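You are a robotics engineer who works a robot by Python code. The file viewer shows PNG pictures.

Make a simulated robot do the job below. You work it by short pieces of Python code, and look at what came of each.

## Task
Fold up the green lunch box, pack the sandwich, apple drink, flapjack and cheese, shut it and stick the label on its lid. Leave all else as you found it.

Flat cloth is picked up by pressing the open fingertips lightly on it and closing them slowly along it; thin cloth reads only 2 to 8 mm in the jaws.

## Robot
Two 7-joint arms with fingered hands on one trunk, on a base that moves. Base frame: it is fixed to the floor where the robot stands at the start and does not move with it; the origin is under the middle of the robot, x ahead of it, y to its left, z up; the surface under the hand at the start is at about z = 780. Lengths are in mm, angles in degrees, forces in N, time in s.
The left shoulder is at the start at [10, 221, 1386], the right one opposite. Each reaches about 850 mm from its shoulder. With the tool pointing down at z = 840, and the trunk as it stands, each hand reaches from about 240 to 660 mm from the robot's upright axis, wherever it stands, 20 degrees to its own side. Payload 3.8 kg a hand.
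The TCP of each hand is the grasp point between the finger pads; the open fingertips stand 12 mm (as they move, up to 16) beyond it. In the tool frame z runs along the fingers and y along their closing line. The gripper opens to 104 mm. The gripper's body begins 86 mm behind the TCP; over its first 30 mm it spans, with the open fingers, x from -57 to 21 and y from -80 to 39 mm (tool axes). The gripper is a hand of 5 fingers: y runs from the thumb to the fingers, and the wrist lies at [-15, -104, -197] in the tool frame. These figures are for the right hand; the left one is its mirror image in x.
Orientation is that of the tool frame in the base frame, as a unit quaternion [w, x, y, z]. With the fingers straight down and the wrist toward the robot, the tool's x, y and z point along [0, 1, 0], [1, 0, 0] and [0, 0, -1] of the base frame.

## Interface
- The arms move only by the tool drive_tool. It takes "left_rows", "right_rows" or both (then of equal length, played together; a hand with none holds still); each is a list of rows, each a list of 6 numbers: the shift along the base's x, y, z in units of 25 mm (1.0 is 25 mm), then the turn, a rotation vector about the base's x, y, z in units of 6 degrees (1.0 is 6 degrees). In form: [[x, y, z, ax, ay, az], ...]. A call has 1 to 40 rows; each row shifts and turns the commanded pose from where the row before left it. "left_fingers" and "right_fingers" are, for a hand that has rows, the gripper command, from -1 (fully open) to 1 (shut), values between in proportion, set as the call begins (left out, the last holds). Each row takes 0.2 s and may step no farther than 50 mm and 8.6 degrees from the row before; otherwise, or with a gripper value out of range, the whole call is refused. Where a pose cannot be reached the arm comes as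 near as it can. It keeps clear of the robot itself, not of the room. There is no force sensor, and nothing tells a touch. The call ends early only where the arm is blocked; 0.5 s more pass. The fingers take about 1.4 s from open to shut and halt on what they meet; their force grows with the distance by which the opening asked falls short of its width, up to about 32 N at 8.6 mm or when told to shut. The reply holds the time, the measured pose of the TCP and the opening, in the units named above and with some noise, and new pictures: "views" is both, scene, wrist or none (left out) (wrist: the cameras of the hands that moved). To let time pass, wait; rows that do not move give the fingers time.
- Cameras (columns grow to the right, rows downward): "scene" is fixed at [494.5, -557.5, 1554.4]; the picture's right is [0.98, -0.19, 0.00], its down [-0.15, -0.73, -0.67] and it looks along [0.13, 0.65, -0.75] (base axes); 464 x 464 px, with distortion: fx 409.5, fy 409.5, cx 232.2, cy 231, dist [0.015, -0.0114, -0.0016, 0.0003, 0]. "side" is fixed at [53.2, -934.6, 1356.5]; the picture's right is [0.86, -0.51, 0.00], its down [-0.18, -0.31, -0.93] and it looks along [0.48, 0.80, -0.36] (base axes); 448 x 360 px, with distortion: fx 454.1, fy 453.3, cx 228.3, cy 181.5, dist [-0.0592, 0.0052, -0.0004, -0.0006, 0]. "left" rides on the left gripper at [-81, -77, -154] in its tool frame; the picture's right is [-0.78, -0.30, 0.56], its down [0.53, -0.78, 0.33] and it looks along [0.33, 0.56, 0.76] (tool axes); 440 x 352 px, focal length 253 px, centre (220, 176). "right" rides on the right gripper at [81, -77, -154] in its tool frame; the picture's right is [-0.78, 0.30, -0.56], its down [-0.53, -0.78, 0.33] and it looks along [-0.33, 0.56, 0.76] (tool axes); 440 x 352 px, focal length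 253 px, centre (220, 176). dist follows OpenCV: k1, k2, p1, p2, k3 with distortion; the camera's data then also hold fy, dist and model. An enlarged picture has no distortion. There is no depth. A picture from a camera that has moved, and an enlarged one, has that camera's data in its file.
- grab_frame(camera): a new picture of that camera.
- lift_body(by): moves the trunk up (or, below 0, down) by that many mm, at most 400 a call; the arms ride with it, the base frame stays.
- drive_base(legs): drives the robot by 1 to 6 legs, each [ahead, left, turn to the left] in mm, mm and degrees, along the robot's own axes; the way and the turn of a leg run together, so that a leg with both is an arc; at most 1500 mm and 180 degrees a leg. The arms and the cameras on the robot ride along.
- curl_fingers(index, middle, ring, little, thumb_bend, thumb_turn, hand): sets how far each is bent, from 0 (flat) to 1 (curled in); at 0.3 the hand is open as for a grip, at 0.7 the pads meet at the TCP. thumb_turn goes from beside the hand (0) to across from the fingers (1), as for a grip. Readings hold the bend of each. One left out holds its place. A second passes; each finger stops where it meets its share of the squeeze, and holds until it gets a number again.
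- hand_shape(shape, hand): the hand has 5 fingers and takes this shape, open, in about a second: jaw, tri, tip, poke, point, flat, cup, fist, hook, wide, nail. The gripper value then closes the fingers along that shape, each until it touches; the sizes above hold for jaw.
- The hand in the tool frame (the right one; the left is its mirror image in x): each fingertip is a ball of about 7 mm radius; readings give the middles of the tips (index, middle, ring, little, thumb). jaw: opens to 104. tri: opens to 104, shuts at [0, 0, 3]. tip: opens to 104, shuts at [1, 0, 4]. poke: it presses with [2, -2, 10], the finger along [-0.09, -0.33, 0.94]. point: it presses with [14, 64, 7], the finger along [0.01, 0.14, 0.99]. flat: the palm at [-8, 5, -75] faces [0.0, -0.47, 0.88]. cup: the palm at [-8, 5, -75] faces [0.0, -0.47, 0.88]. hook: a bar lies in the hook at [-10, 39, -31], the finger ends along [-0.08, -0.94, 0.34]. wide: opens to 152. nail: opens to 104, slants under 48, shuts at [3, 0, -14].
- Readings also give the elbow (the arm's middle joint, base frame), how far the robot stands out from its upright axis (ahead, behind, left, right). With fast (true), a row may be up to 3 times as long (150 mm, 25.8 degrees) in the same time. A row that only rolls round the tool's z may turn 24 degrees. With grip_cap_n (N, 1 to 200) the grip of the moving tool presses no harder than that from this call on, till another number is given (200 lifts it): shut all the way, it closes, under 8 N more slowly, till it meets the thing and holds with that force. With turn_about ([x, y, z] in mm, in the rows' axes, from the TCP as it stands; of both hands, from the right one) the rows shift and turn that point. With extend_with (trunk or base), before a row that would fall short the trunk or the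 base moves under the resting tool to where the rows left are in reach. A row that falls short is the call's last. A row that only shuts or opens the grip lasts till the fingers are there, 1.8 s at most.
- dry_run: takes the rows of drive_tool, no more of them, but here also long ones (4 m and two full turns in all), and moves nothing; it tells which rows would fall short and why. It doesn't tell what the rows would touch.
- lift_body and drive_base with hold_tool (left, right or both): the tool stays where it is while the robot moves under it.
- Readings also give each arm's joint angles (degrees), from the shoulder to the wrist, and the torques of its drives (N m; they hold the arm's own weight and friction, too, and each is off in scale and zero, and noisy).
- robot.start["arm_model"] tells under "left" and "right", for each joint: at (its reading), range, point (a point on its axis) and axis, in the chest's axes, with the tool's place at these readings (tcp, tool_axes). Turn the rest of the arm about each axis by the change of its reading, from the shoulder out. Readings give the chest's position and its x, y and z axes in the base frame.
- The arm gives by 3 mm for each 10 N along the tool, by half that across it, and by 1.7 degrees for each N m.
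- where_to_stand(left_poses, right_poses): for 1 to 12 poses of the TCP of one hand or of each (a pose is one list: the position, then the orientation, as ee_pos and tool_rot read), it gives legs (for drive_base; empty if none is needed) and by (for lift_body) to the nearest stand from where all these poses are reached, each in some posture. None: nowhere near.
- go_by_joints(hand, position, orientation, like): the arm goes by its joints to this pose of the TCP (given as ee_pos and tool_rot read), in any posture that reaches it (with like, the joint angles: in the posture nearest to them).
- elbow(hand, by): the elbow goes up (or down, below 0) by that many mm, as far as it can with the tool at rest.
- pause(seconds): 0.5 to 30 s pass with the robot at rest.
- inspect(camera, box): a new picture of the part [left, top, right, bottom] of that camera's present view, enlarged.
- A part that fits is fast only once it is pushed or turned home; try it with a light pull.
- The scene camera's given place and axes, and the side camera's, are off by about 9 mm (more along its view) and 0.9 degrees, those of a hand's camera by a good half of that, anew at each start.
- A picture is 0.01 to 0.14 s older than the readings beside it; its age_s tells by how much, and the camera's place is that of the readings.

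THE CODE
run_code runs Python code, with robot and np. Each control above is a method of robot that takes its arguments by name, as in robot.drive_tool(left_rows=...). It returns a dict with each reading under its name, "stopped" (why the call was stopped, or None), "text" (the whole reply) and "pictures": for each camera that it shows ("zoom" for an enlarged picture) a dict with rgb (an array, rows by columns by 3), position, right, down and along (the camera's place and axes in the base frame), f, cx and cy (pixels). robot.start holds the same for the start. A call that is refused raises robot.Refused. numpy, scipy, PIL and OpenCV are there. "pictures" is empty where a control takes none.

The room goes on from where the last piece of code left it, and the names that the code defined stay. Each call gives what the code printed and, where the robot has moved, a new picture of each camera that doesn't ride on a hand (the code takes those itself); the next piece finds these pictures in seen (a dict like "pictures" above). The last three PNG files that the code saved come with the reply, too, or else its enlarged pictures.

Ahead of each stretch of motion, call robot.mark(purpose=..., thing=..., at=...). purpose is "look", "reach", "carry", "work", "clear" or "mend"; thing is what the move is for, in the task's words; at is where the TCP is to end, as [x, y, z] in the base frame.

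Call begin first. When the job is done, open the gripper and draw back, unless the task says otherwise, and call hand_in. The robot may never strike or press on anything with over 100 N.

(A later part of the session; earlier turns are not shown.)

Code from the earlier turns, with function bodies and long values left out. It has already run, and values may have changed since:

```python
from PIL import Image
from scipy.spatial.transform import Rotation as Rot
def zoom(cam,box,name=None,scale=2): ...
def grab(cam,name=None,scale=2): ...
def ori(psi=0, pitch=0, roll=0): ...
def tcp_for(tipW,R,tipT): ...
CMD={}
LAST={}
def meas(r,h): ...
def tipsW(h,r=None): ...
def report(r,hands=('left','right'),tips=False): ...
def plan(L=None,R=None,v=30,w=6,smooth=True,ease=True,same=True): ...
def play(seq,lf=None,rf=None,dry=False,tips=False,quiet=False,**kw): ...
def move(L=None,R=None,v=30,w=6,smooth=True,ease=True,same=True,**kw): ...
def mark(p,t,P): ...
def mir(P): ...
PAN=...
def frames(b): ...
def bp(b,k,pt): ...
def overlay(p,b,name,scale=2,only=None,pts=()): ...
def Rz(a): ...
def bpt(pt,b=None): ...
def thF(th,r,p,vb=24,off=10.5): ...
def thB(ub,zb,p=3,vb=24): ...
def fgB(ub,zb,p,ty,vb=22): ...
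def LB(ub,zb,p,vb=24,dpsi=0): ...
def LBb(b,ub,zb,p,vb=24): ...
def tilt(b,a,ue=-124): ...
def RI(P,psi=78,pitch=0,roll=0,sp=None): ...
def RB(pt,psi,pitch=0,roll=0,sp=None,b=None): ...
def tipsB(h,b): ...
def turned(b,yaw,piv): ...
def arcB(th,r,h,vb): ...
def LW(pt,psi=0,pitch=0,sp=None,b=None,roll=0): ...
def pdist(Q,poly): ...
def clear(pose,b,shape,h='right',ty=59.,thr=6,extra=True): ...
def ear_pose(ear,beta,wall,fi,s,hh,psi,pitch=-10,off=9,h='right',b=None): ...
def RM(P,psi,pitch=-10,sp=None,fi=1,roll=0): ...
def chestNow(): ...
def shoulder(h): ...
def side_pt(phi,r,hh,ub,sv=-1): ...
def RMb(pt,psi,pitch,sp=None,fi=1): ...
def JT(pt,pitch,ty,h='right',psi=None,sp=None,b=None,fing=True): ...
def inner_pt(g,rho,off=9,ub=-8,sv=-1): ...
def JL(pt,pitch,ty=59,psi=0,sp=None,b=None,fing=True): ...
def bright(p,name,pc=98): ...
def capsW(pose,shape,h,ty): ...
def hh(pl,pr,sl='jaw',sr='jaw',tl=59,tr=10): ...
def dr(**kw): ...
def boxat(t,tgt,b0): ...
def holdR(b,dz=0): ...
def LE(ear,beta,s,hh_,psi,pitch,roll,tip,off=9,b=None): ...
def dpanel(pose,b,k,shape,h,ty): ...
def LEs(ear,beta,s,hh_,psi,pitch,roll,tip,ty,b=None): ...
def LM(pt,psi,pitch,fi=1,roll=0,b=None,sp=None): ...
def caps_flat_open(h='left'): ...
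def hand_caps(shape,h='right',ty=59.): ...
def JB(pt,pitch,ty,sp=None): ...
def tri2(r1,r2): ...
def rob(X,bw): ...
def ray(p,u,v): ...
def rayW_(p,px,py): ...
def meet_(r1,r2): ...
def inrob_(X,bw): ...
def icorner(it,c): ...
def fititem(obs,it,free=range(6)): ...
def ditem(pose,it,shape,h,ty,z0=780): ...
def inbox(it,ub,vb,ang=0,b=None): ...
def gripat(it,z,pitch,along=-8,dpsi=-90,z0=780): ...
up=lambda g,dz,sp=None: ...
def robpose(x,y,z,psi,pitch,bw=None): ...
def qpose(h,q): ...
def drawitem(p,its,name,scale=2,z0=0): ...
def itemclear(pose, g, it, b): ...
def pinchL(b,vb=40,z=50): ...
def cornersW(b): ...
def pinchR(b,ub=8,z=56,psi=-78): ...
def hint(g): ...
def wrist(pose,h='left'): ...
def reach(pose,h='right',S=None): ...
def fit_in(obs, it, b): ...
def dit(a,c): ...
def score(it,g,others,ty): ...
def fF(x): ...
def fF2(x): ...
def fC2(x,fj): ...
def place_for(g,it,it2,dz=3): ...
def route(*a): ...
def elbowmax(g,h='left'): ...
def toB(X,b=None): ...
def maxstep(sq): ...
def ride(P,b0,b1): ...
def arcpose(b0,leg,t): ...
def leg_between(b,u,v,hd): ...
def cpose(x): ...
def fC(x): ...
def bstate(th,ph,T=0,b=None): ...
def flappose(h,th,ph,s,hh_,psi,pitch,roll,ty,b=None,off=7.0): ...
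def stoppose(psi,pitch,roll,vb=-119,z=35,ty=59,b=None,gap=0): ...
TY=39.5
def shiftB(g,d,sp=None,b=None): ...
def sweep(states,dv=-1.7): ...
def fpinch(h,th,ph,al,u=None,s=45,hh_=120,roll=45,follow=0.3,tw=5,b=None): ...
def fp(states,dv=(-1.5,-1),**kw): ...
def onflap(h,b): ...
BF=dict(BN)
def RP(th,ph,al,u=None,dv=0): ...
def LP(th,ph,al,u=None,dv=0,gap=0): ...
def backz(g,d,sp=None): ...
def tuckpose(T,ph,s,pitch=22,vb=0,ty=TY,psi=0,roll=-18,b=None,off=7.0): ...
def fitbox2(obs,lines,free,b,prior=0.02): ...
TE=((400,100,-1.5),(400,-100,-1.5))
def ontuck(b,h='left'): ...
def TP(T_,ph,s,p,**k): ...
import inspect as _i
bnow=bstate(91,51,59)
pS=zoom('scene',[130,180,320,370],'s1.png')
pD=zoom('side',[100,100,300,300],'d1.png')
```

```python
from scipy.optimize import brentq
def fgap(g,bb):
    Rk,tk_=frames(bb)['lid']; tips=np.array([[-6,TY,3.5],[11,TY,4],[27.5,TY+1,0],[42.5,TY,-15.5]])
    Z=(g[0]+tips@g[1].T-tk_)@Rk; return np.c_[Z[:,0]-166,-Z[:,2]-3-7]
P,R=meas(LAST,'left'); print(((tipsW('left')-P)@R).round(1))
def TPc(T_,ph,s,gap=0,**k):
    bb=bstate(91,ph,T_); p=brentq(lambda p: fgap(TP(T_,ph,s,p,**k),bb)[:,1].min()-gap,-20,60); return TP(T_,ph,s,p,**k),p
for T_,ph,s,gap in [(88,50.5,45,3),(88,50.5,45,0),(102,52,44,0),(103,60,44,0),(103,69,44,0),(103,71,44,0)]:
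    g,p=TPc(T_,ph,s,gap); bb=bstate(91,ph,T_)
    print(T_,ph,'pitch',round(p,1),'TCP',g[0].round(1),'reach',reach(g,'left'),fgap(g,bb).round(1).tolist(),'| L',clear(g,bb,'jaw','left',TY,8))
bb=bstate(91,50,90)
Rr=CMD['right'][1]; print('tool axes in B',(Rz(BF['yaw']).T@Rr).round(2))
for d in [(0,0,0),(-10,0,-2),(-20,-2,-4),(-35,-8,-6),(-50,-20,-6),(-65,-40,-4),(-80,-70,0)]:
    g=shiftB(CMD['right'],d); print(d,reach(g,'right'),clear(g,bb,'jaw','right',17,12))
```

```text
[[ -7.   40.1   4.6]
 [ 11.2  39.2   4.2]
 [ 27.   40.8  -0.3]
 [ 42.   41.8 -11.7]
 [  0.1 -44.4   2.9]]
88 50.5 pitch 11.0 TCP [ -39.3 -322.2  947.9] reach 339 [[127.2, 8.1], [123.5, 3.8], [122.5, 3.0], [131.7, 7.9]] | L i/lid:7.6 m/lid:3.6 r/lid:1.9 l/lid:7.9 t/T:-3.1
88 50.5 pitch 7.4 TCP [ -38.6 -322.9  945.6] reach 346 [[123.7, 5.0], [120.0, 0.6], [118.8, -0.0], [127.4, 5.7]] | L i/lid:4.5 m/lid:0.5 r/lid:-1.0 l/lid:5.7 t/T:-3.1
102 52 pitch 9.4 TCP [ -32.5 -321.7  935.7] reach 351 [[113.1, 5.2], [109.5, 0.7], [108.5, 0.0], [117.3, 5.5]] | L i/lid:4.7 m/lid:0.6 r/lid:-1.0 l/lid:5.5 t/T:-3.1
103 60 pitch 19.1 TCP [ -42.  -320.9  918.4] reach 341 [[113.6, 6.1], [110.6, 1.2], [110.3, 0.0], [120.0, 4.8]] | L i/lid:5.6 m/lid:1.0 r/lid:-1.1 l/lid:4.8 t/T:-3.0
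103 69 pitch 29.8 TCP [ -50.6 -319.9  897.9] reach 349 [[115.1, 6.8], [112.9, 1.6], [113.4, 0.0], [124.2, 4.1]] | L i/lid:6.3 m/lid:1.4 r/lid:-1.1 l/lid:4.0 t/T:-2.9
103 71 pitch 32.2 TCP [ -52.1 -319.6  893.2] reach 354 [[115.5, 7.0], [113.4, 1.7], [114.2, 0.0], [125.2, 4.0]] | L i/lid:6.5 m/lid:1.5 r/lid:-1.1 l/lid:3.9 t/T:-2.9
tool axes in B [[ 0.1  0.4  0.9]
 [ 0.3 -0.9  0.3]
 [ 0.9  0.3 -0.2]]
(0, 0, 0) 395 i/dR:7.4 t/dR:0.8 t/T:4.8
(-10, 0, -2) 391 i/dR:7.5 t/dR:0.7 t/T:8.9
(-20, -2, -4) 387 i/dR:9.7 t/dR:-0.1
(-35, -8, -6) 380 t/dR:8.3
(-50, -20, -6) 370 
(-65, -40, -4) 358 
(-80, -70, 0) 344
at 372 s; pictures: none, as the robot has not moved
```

```python
THB=np.array([0,-44.4,2.9]); FT=np.array([[-7,40.1,4.6],[11.2,39.2,4.2],[27,40.8,-0.3],[42,41.8,-11.7]])
def TQ(T_,ph,s,p,roll=-18,b=None,vb=0):
    bb=bstate(91,ph,T_,b=b); X=bp(bb,'T',(335+s,vb,-3-7.5)); R=ori(bb['yaw'],p,roll); return (tcp_for(X,R,THB),R)
def fgap(g,bb):
    Rk,tk_=frames(bb)['lid']; Z=(g[0]+FT@g[1].T-tk_)@Rk; return np.c_[Z[:,0]-166,-Z[:,2]-3-7]
def TQc(T_,ph,s,gap=0,**k):
    bb=bstate(91,ph,T_,b=k.get('b')); p=brentq(lambda p: fgap(TQ(T_,ph,s,p,**k),bb)[:,1].min()-gap,-20,60); return TQ(T_,ph,s,p,**k),p
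print(TQ(59,51,48.8,21)[0],CMD['left'][0])
g1=TQ(74,50.7,47.5,16.5); g2,p=TQc(88,50.5,46,2); print(p,g1[0],g2[0],fgap(g2,bstate(91,50.5,88)).round(1))
mark('work','tuck flap of the lunch box lid',g2[0])
r=move(L=[g1,g2],v=6,w=2.0,tips=True)
bnow=bstate(91,50.5,88); print(ontuck(bnow))
pS=zoom('scene',[130,180,320,370],'s1.png'); overlay(pS,bnow,'s1o.png',only=['lid','T','dR','F','oR'])
pD=zoom('side',[170,170,300,290],'d1.png'); overlay(pD,bnow,'d1o.png',only=['lid','T','dR','F','oR'])
pL=grab('left','l0.png'); overlay(pL,bnow,'l0o.png',only=['lid','T','dR','F','oR'])
```

```text
[ -52.5 -320.1  975.8] [ -53.  -321.8  973.5]
6.40096227062874 [ -45.8 -320.3  962. ] [ -36.2 -321.5  946.5] [[120.7   6.7]
 [118.    2. ]
 [116.9   2.3]
 [121.1   7. ]]
left: P [ -38.  -321.3  947.4] dev [-1.8  0.2  0.9] rot [-0.3 -0.   0.1] w 63.3 elbow [-287.   44. 1082.] q [ 60.  40. -74. 124.  23. -77.  90.]
   tips [[2.9, -323.1, 949.5], [-0.2, -305.9, 944.1], [-1.1, -289.5, 943.5], [-3.5, -271.8, 949.7], [-78.0, -328.8, 939.5]] bend [0.45, 0.45, 0.45, 0.45, 0.47, 0.99]
('thumb s,v,height', array([44.7,  0.1,  6.8]), 'fingers h,height', [[122.7, 13.3], [120.0, 8.5], [118.8, 8.8], [123.0, 13.3]])
at 374 s; pictures: scene, side, d1o.png, l0.png, l0o.png
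```

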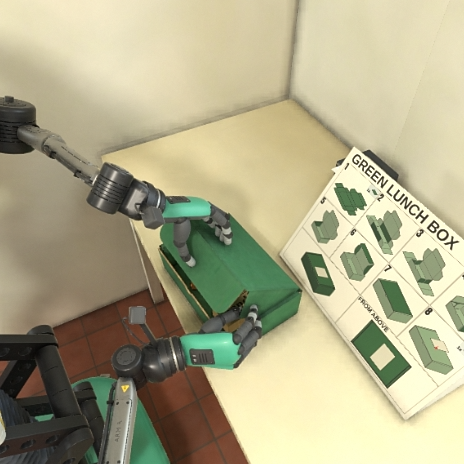

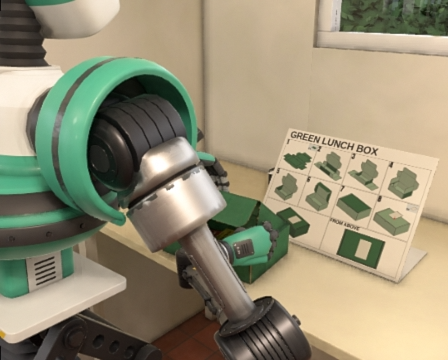

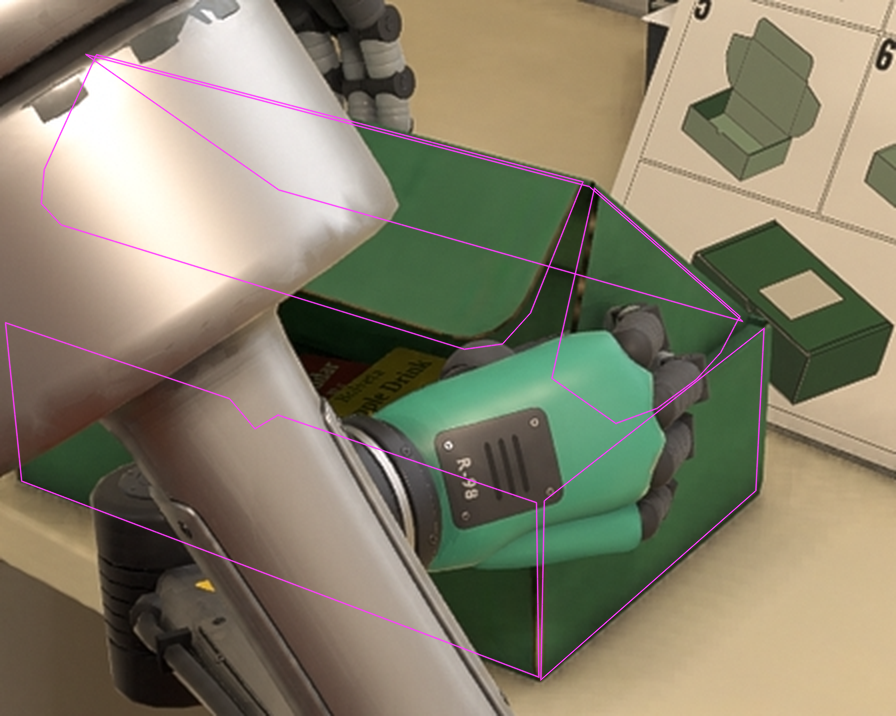

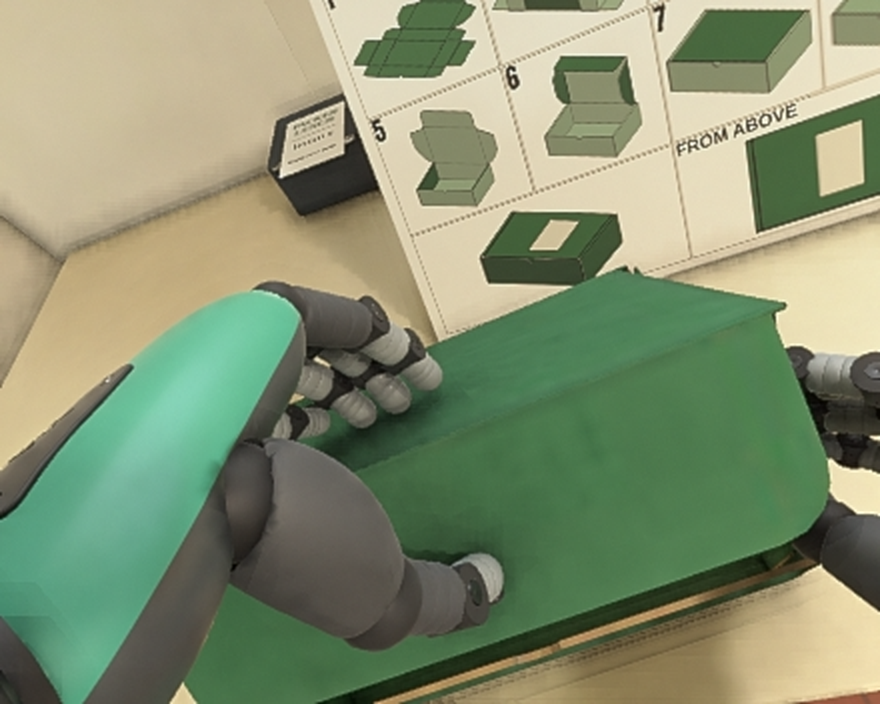

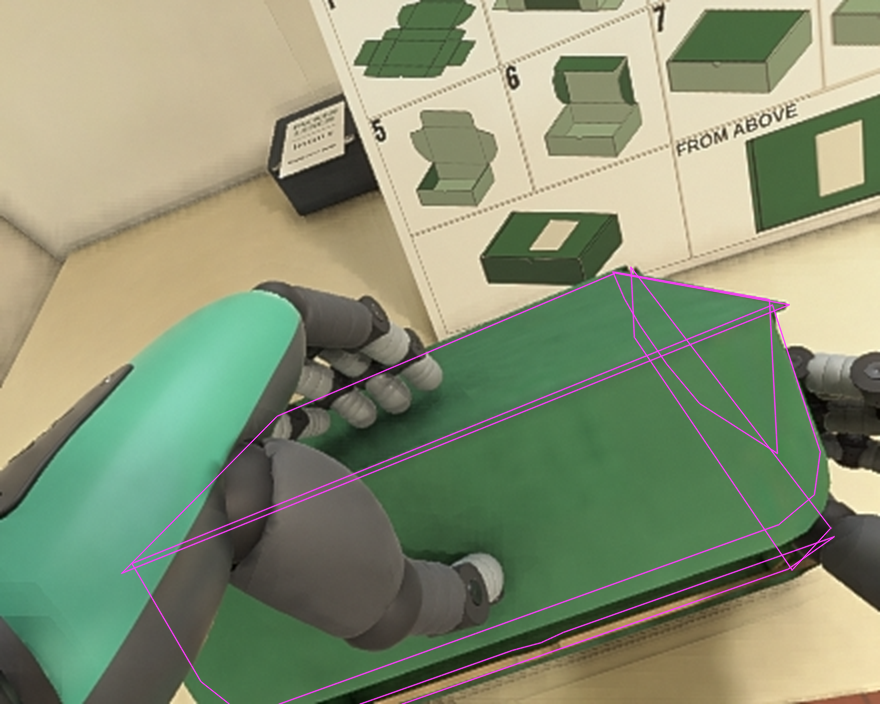

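```python
print(TE)
overlay(pS,bnow,'s1o.png',only=['lid','T','dR','F','oR'])
TE=('T',(408,-98,-1.5),(408,98,-1.5))
obs=[(pL,'lid',(335,-122,-3),786,304),(pD,'lid',(335,-122,-3),593,183),(pD,'floor',(-90,-137,-3),541,680),(pD,'floor',(90,-137,-3),761,492)]
lines=[(pL,*TE,760,552),(pL,*TE,600,608),(pL,*TE,400,677),(pD,*TE,420,330),(pD,*TE,320,300)]
bf=fitbox2(obs,lines,['u','v','lid','T'],bnow); print(ontuck(bf))
overlay(pL,bf,'l0o.png',only=['lid','T','F']);overlay(pD,bf,'d1o.png',only=['lid','T','F','oR']);overlay(pS,bf,'s1o.png',only=['lid','T','F','oR'])
```

```text
((400, 100, -1.5), (400, -100, -1.5))
{'u': 0.1, 'v': -317.6, 'lid': 51.4, 'T': 81.6} res [-1.9 -1.1 -2.  -0.9  1.   3.   1.8 -0.1  0.1 -0.1 -0.7 -0.7 -0.5]
('thumb s,v,height', array([44.8, -1.8,  2.9]), 'fingers h,height', [[123.3, 13.6], [120.6, 8.8], [119.4, 9.1], [123.5, 13.7]])
at 374 s; pictures: l0o.png, d1o.png, s1o.png
```

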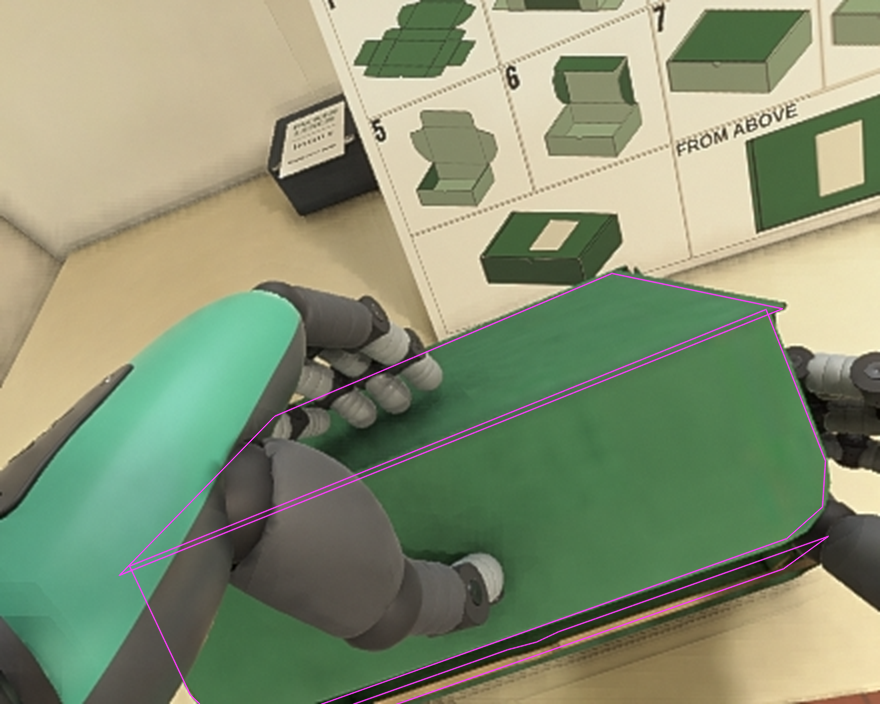

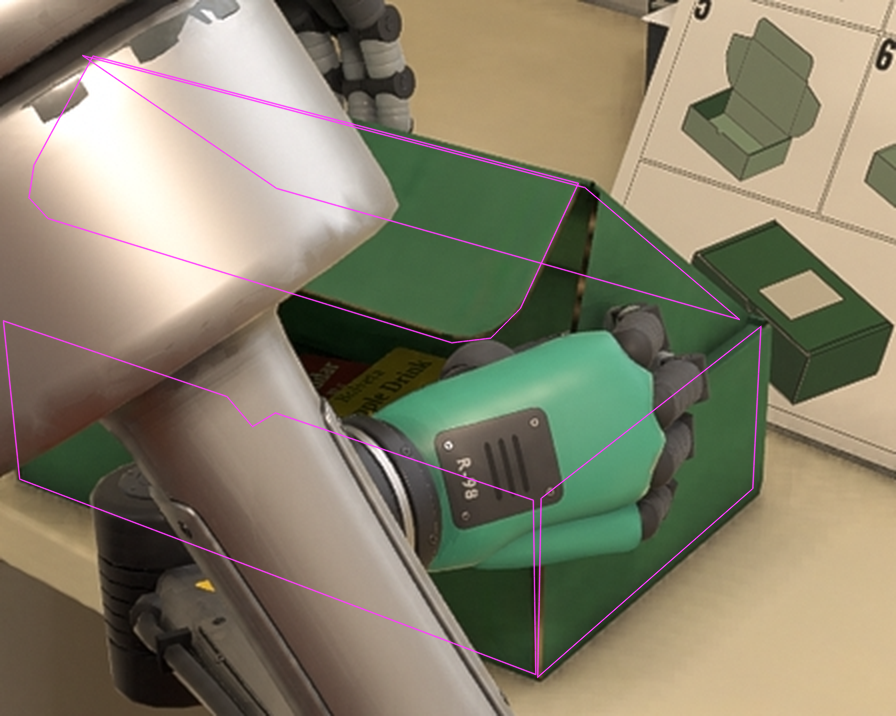

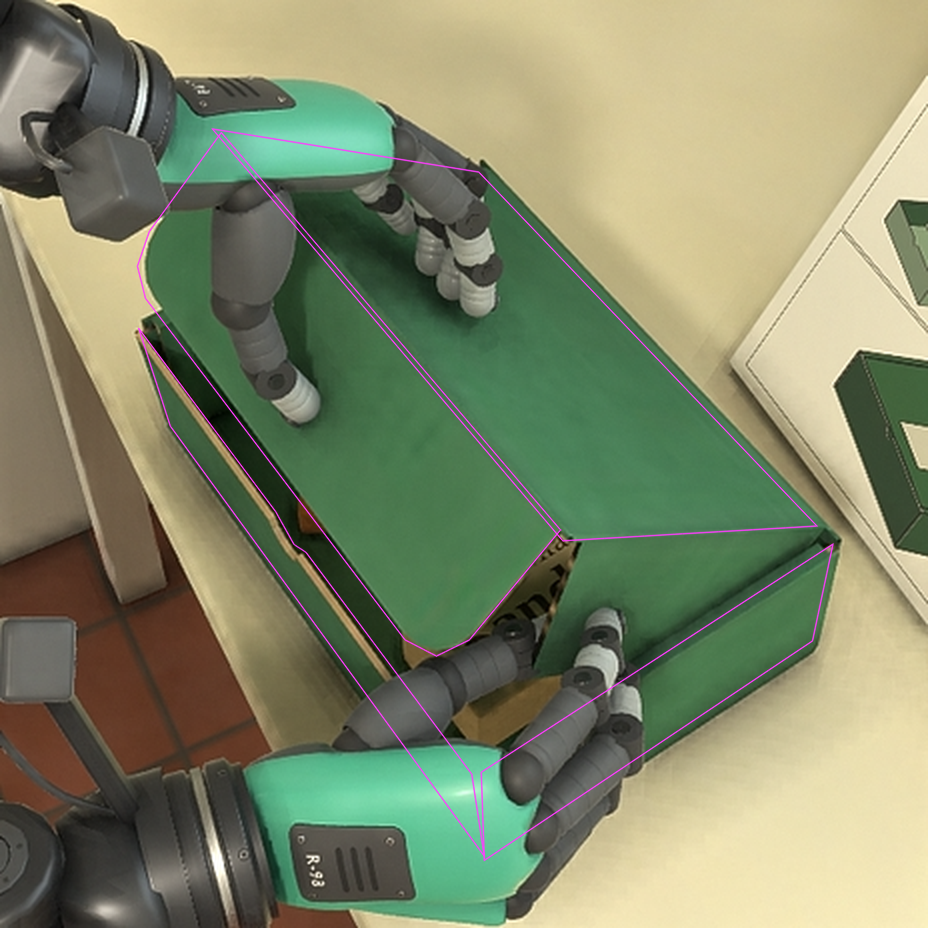

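```python
g3,p=TQc(94,50.5,45,-1.0); print(p,g3[0],fgap(g3,bstate(91,50.5,94)).round(1))
print(dr(L=[g3],v=4,w=1.5))
R0=CMD['right']
RW=[shiftB(R0,d) for d in [(-10,0,-2),(-35,-8,-6),(-55,-30,-4),(-85,-95,5)]]
print(RW[-1][0],reach(RW[-1],'right')); print(dr(R=RW,v=18,w=4))
for g in plan(R=RW,v=18,w=4)['right']: print(g[0].round(0),clear(g,bstate(91,50.5,90),'jaw','right',18,8))
```

```text
3.2748440290271787 [ -32.  -321.7  941.3] [[112.9   3.7]
 [110.3  -1. ]
 [108.9  -0.6]
 [112.6   4.5]]
(4, 'every row is in reach')
Traceback (most recent call last):
  File "code250", line 5, in <module>
    print(RW[-1][0],reach(RW[-1],'right')); print(dr(R=RW,v=18,w=4))
                    ~~~~~^^^^^^^^^^^^^^^^
  File "code186", line 4, in reach
    def reach(pose,h='right',S=None): return round(float(np.linalg.norm(wrist(pose,h)-(shoulder(h) if S is None else S))))
                                                                                       ~~~~~~~~^^^
  File "code66", line 5, in shoulder
    cp,cr=chestNow(); return toW(cp+cr@np.array(AM[h]['point'][1]))
                             ~~~^^^^^^^^^^^^^^^^^^^^^^^^^^^^^^^^^^^
  File "code12", line 17, in toW
    def toW(X): return (np.asarray(X,float)-O)@RW
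                       ~~~~~~~~~~~~~~~~~~~~~~~^~~
ValueError: setting an array element with a sequence. The requested array has an inhomogeneous shape after 3 dimensions. The detected shape was (4, 2, 3) + inhomogeneous part.
at 374 s; pictures: scene, side
```

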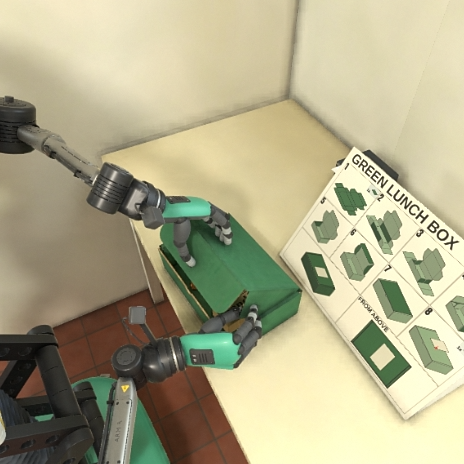

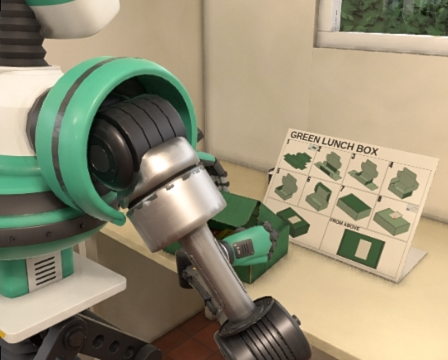

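```python
import linecache,re
ROUT=RW
RW=Rot.from_euler('z',np.radians(17.2)).as_matrix()
print(meas(LAST,'left')[0],meas(LAST,'right')[0],CMD['right'][0])
print(ROUT[-1][0],reach(ROUT[-1],'right')); print(dr(R=ROUT,v=18,w=4))
for g in plan(R=ROUT,v=18,w=4)['right']: print(g[0].round(0),clear(g,bstate(91,50.5,90),'jaw','right',18,8))
```

```text
[ -38.  -321.3  947.4] [ -20.9 -447.5  899.4] [ -22.5 -449.1  899. ]
[ -95.4 -553.7  904. ] 336
(10, 'right hand would fall short: row 9, 10 (row 9: joint 7 at its end (1 is at the shoulder); short by 12.0 mm and 0.0 degrees; another posture of the arm reaches the last pose; with extend_with the robot looks for a place from which ')
[ -30. -450.  898.] t/dR:1.8 t/T:6.7
[ -43. -454.  895.] t/dR:0.7
[ -56. -461.  893.] 
[ -67. -474.  894.] 
[ -75. -488.  895.] 
[ -81. -502.  897.] 
[ -87. -517.  899.] 
[ -92. -533.  901.] 
[ -94. -546.  903.] 
[ -95. -554.  904.]
at 374 s; pictures: scene, side
```

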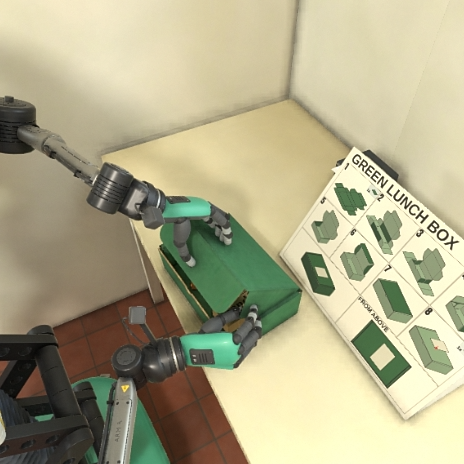

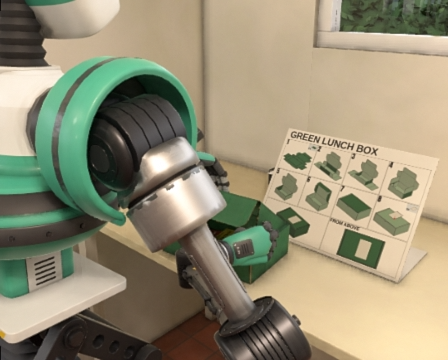

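```python
def rollz(g,a,yaw=0): return (g[0],Rz(yaw)@g[1]@Rot.from_euler('z',a,degrees=True).as_matrix())
Rs=CMD['right']
for a in (-25,25):
  for yw in (0,-15):
    RO=[shiftB(Rs,(-10,0,-2)),shiftB(Rs,(-35,-8,-6)),rollz(shiftB(Rs,(-55,-32,-4)),a*0.25,yw*0.25),rollz(shiftB(Rs,(-70,-100,5)),a,yw)]
    print(a,yw,dr(R=RO,v=18,w=4),(RO[-1][1]).round(2).tolist(),[clear(g,bstate(91,50.5,90),'jaw','right',18,8) for g in plan(R=RO,v=18,w=4)['right']])
```

```text
-25 0 (10, 'every row is in reach') [[-0.15, 0.45, 0.88], [0.68, -0.6, 0.42], [0.72, 0.66, -0.22]] ['t/dR:1.7 t/T:7.0', 't/dR:1.1', '', '', '', '', '', '', '', '']
-25 -15 (11, 'every row is in reach') [[0.03, 0.28, 0.96], [0.69, -0.7, 0.18], [0.72, 0.66, -0.22]] ['t/dR:1.8 t/T:6.8', 't/dR:0.7', '', '', '', '', '', '', '', '', '']
25 0 (10, 'every row is in reach') [[0.25, 0.4, 0.88], [-0.03, -0.91, 0.42], [0.97, -0.13, -0.22]] ['t/dR:1.7 t/T:7.0', 't/dR:1.1', '', '', '', '', '', '', '', '']
25 -15 (12, 'every row is in reach') [[0.24, 0.16, 0.96], [-0.09, -0.98, 0.18], [0.97, -0.13, -0.22]] ['t/dR:1.7 t/T:6.9', 't/dR:0.9', '', '', '', '', '', '', '', '', '', '']
at 374 s; pictures: scene, side
```

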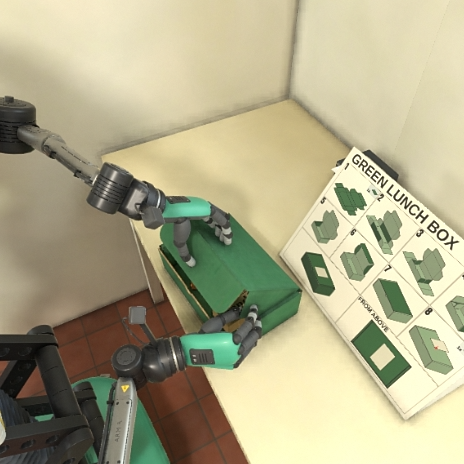

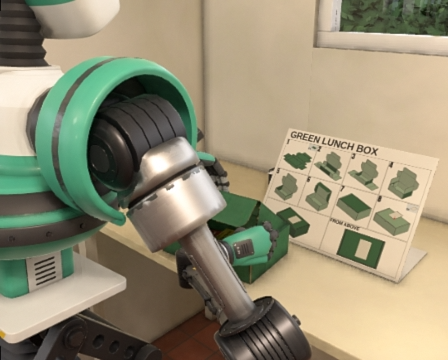

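```python
a,yw=-25,-15
RO=[shiftB(Rs,(-10,0,-2)),shiftB(Rs,(-35,-8,-6)),rollz(shiftB(Rs,(-55,-32,-4)),a*0.25,yw*0.25),rollz(shiftB(Rs,(-70,-100,5)),a,yw)]
mark('work','tuck flap of the lunch box lid',g3[0])
r=move(L=[g3],v=4,w=1.5,tips=True)
mark('clear','right dust flap of the lunch box',RO[-1][0])
sq=plan(R=RO,v=16,w=4); sq['right']=[CMD['right']]*2+sq['right']
r=play(sq,rf=0.58,tips=True)
report(r,['left'],True)
bnow=bstate(91,50.5,88); print(ontuck(bnow))
pS=zoom('scene',[130,180,320,370],'s1.png'); overlay(pS,bnow,'s1o.png',only=['lid','T','dR','F','oR'])
pD=zoom('side',[170,170,300,290],'d1.png'); overlay(pD,bnow,'d1o.png',only=['lid','T','dR','F','oR'])
pL=grab('left'); overlay(pL,bnow,'l0o.png',only=['lid','T','F','oR'])
overlay(pS,bnow,'s1o.png',only=['lid','T','dR','F','oR'])
```

```text
left: P [ -33.4 -321.1  944. ] dev [-1.4  0.6  2.7] rot [-0.1 -0.1  0. ] w 67.9 elbow [-284.   40. 1083.] q [ 61.  39. -73. 121.  28. -75.  88.]
   tips [[4.3, -322.3, 944.1], [4.4, -306.3, 938.7], [3.4, -288.9, 937.2], [-2.9, -272.5, 944.9], [-74.6, -327.9, 938.3]] bend [0.47, 0.45, 0.45, 0.49, 0.42, 0.99]
right: P [ -78.2 -558.   905.9] dev [ 1.7 -1.2  1.9] rot [-0.   0.1 -0.1] w 20.9 elbow [-422. -795. 1018.] q [  3.  53. -61. 116. -81. -89. 161.]
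   tips [[-69.7, -565.7, 921.7], [-69.2, -577.4, 908.3], [-73.4, -589.1, 898.1], [-86.1, -602.4, 891.1], [-80.4, -544.4, 893.1]] bend [0.62, 0.62, 0.61, 0.62, 0.62, 1.0]
left: P [ -34.6 -320.4  943.6] dev [-2.6  1.3  2.3] rot [-0.1 -0.1  0. ] w 66.4 elbow [-288.   39. 1084.] q [ 61.  39. -73. 121.  28. -75.  88.]
   tips [[2.0, -322.3, 943.6], [3.3, -305.7, 938.3], [2.9, -290.0, 937.4], [-4.0, -271.8, 944.5], [-75.8, -327.3, 937.9]] bend [0.48, 0.45, 0.45, 0.49, 0.43, 0.99]
('thumb s,v,height', array([44.3,  1.4,  3.9]), 'fingers h,height', [[119.6, 8.3], [113.7, 6.3], [112.0, 6.6], [120.0, 9.0]])
at 380 s; pictures: scene, side, d1o.png, l0o.png, s1o.png
```

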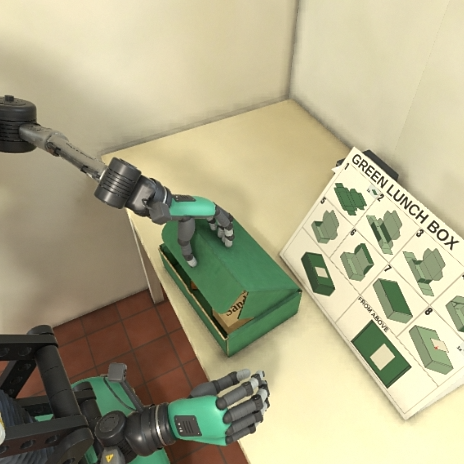

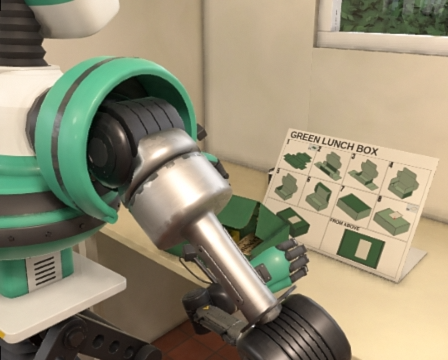

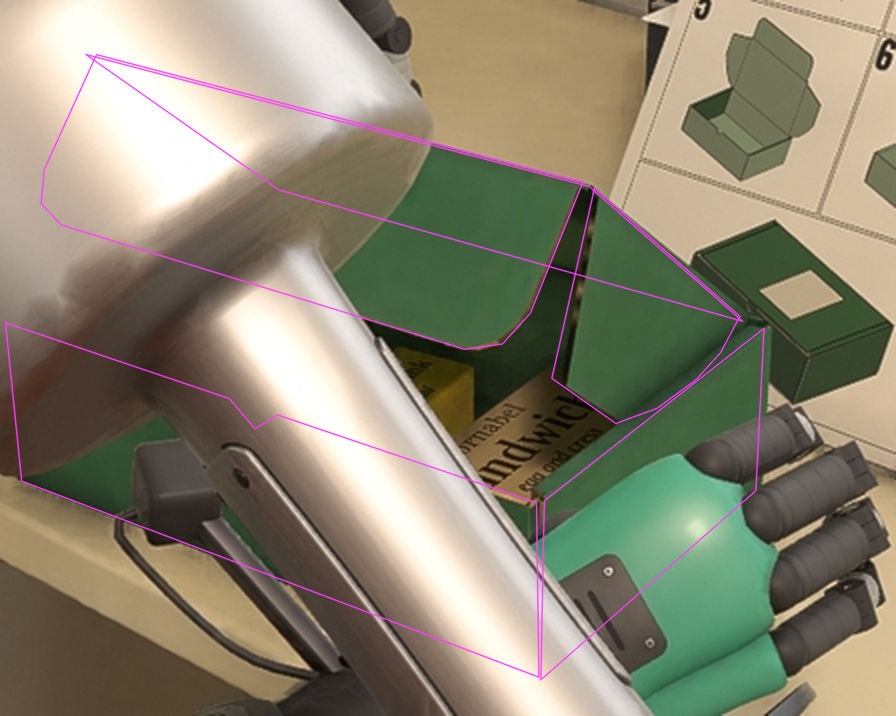

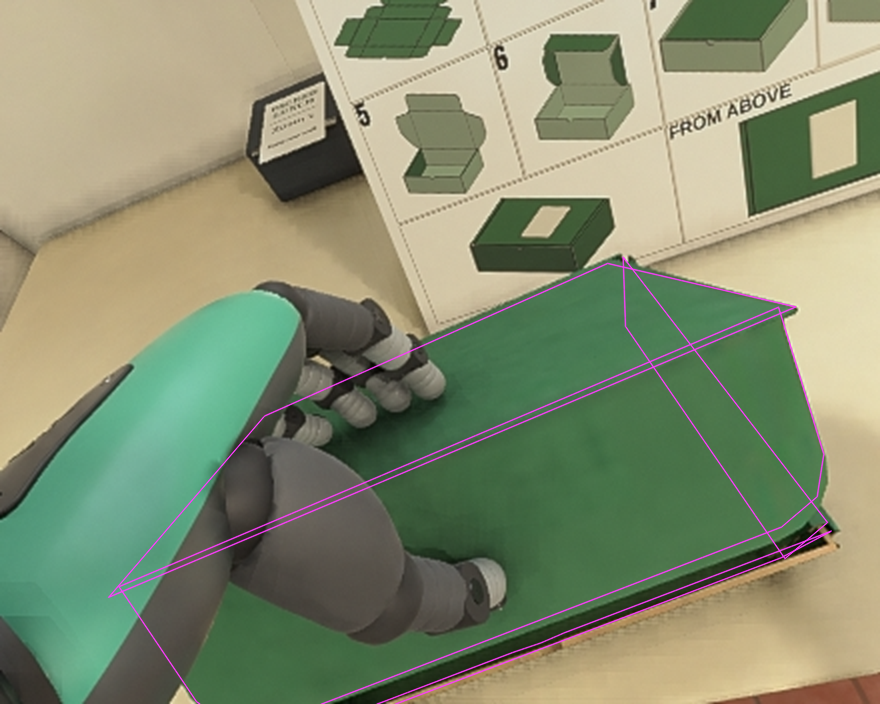

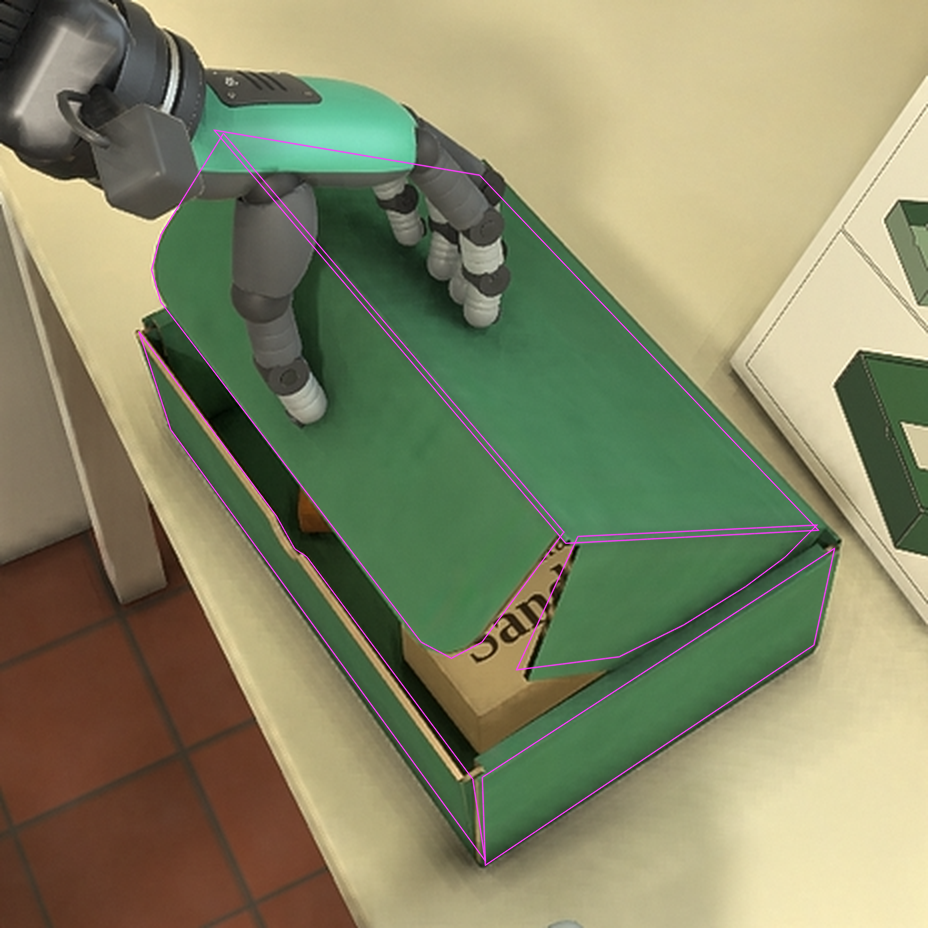

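```python
bb=bstate(91,50.5,87); Pc,Rc=CMD['left']
THB=(bp(bb,'T',(335+44.3,0,-10.5))-Pc)@Rc; THB[0]=0; print(THB, fgap(CMD['left'],bb).round(1))
path=[]
for T_,ph in [(95,53),(102,57),(102.5,61.5)]:
    g,p=TQc(T_,ph,44.3,-1.0); path.append(g); b2=bstate(91,ph,T_); tb=(bp(b2,'T',(408,0,0))-[BF['u'],BF['v'],783])@Rz(BF['yaw'])
    print(T_,ph,round(p,1),g[0].round(1),fgap(g,b2).round(1).tolist(),'tip',tb.round(1))
print(dr(L=path,v=6,w=2))
mark('work','lid of the lunch box',path[-1][0])
r=move(L=path,v=6,w=2,tips=True)
bnow=bstate(91,61.5,102); print(ontuck(bnow))
pD=zoom('side',[170,170,300,290],'d1.png'); overlay(pD,bnow,'d1o.png',only=['lid','T','dR','F','oR'])
pL=grab('left'); overlay(pL,bnow,'l0o.png',only=['lid','T','F','oR'])
pS=zoom('scene',[130,180,320,370]); overlay(pS,bnow,'s1o.png',only=['lid','T','dR','F','oR'])
```

```text
[  0.  -47.2  -1.9] [[112.9   3.7]
 [110.3  -1. ]
 [108.9  -0.6]
 [112.6   4.5]]
95 53 6.7 [ -31.2 -322.2  932.4] [[107.7, 3.8], [105.2, -1.0], [104.1, -0.7], [108.1, 4.1]] tip [-84.2   0.  116. ]
102 57 11.3 [ -31.7 -321.1  921. ] [[102.5, 4.1], [100.3, -1.0], [99.6, -1.0], [104.0, 3.5]] tip [-78.3   0.  100.4]
102.5 61.5 16.4 [ -36.  -320.3  911.5] [[102.4, 4.5], [100.6, -0.8], [100.2, -1.0], [105.1, 3.2]] tip [-79.    0.   87.1]
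(9, 'every row is in reach')
left: P [ -37.5 -319.9  911.9] dev [-1.5  0.4  0.4] rot [-0.2  0.  -0.3] w 64.8 elbow [-301.   39. 1061.] q [ 55.  40. -80. 124.   3. -75.  98.]
   tips [[-0.6, -318.6, 920.0], [0.5, -303.5, 915.4], [-0.8, -286.1, 914.6], [-11.4, -270.7, 919.4], [-76.6, -328.8, 898.5]] bend [0.47, 0.45, 0.44, 0.5, 0.45, 0.99]
('thumb s,v,height', array([45. ,  0. ,  2.1]), 'fingers h,height', [[106.1, 9.1], [101.3, 6.5], [100.3, 6.2], [110.2, 6.2]])
at 383 s; pictures: scene, side, d1o.png, l0o.png, s1o.png
```

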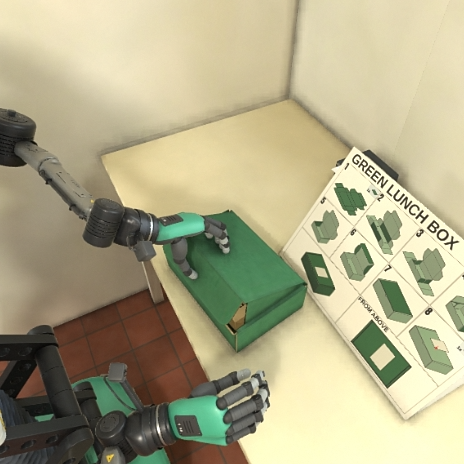

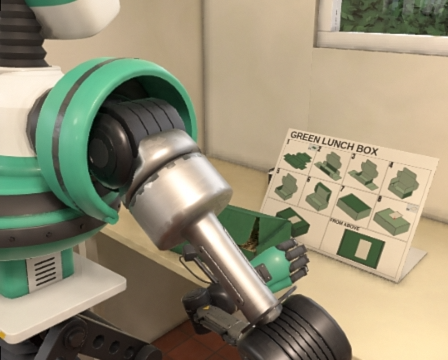

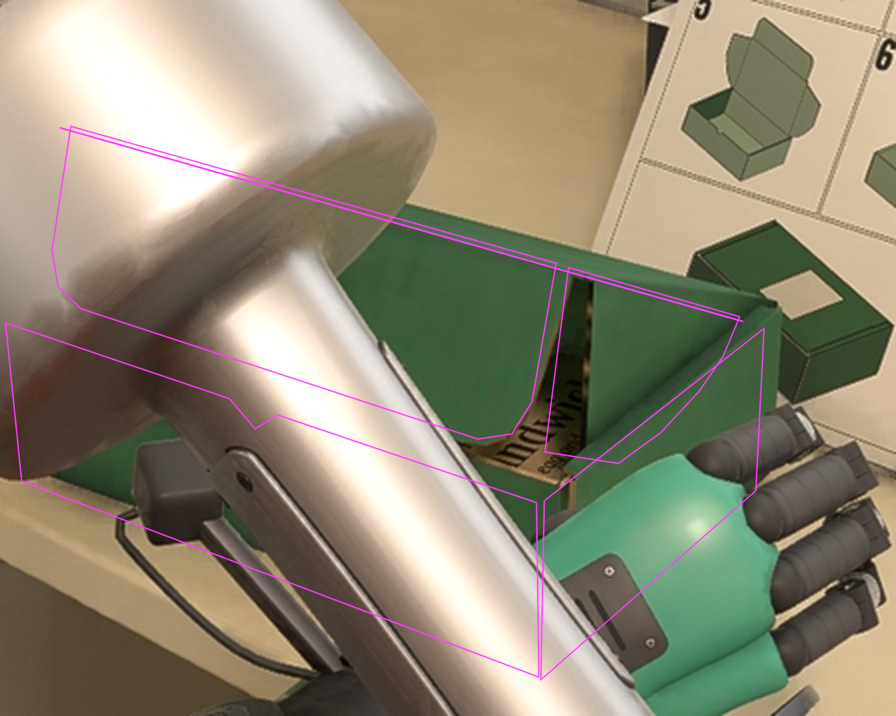

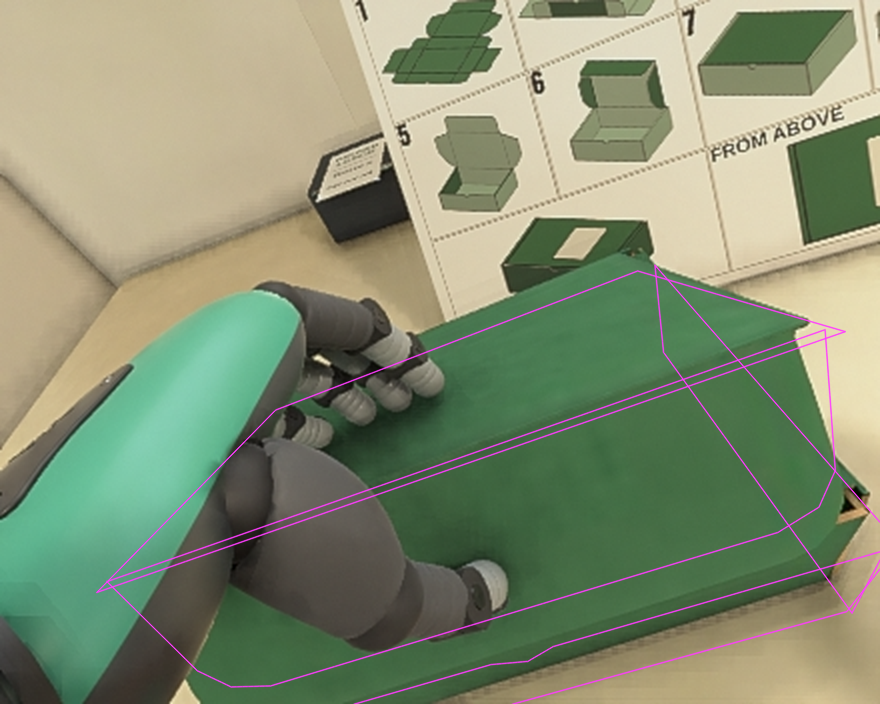

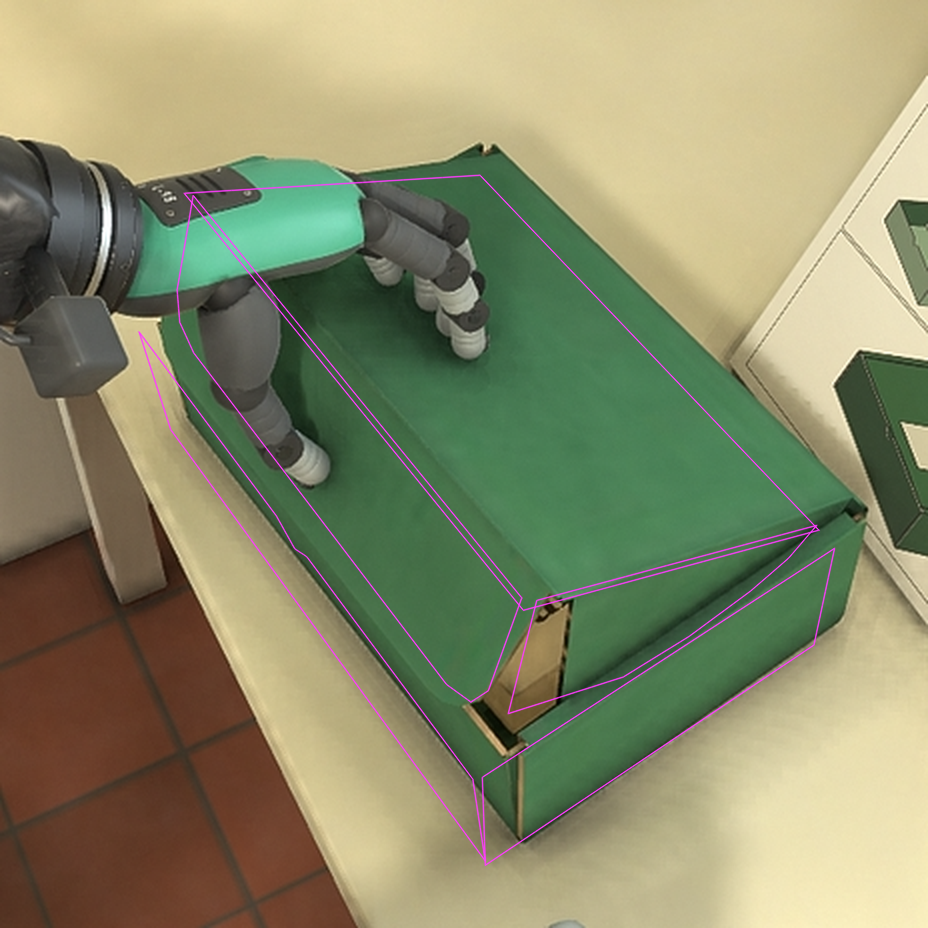

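```python
Image.fromarray(np.asarray(pS['rgb']).astype(np.uint8)).resize((928,928),Image.LANCZOS).save('s1.png')
TE=('T',(408,-98,-1.5),(408,98,-1.5))
obs=[(pS,'floor',(-90,-137,-3),521,841),(pS,'floor',(90,-137,-3),843,613),(pS,'floor',(-90,137,-3),189,420),(pS,'lid',(335,-122,-3),548,598),(pL,'lid',(335,-122,-3),806,322),(pD,'lid',(335,-122,-3),585,279)]
lines=[(pD,*TE,430,437),(pL,*TE,700,568),(pL,*TE,400,663)]
bf=fitbox2(obs,lines,['u','v','yaw','lid','T'],bnow); print(ontuck(bf))
tb=(bp(bf,'T',(408,0,0))-[bf['u'],bf['v'],783])@Rz(bf['yaw']); print('tip',tb)
overlay(pL,bf,'l0o.png',only=['lid','T','F','B']);overlay(pS,bf,'s1o.png',only=['lid','T','F','oR','B'])
pR=grab('right'); overlay(pR,bf,'r0o.png',only=['lid','T','F','oR','B'])
```

```text
{'u': 15.2, 'v': -314.2, 'yaw': 8.4, 'lid': 66.4, 'T': 87.9} res [ 1.3  3.8  3.5  2.3 -4.3 -3.2  2.3  0.2 -2.5  0.5 -2.4 -0.8 -1.   0.7 -0.5]
('thumb s,v,height', array([39.2, -1. ,  9.1]), 'fingers h,height', [[119.8, 10.6], [114.9, 7.7], [113.5, 7.5], [123.0, 8.5]])
tip [-97.    0.   79.8]
at 383 s; pictures: l0o.png, s1o.png, r0o.png
```

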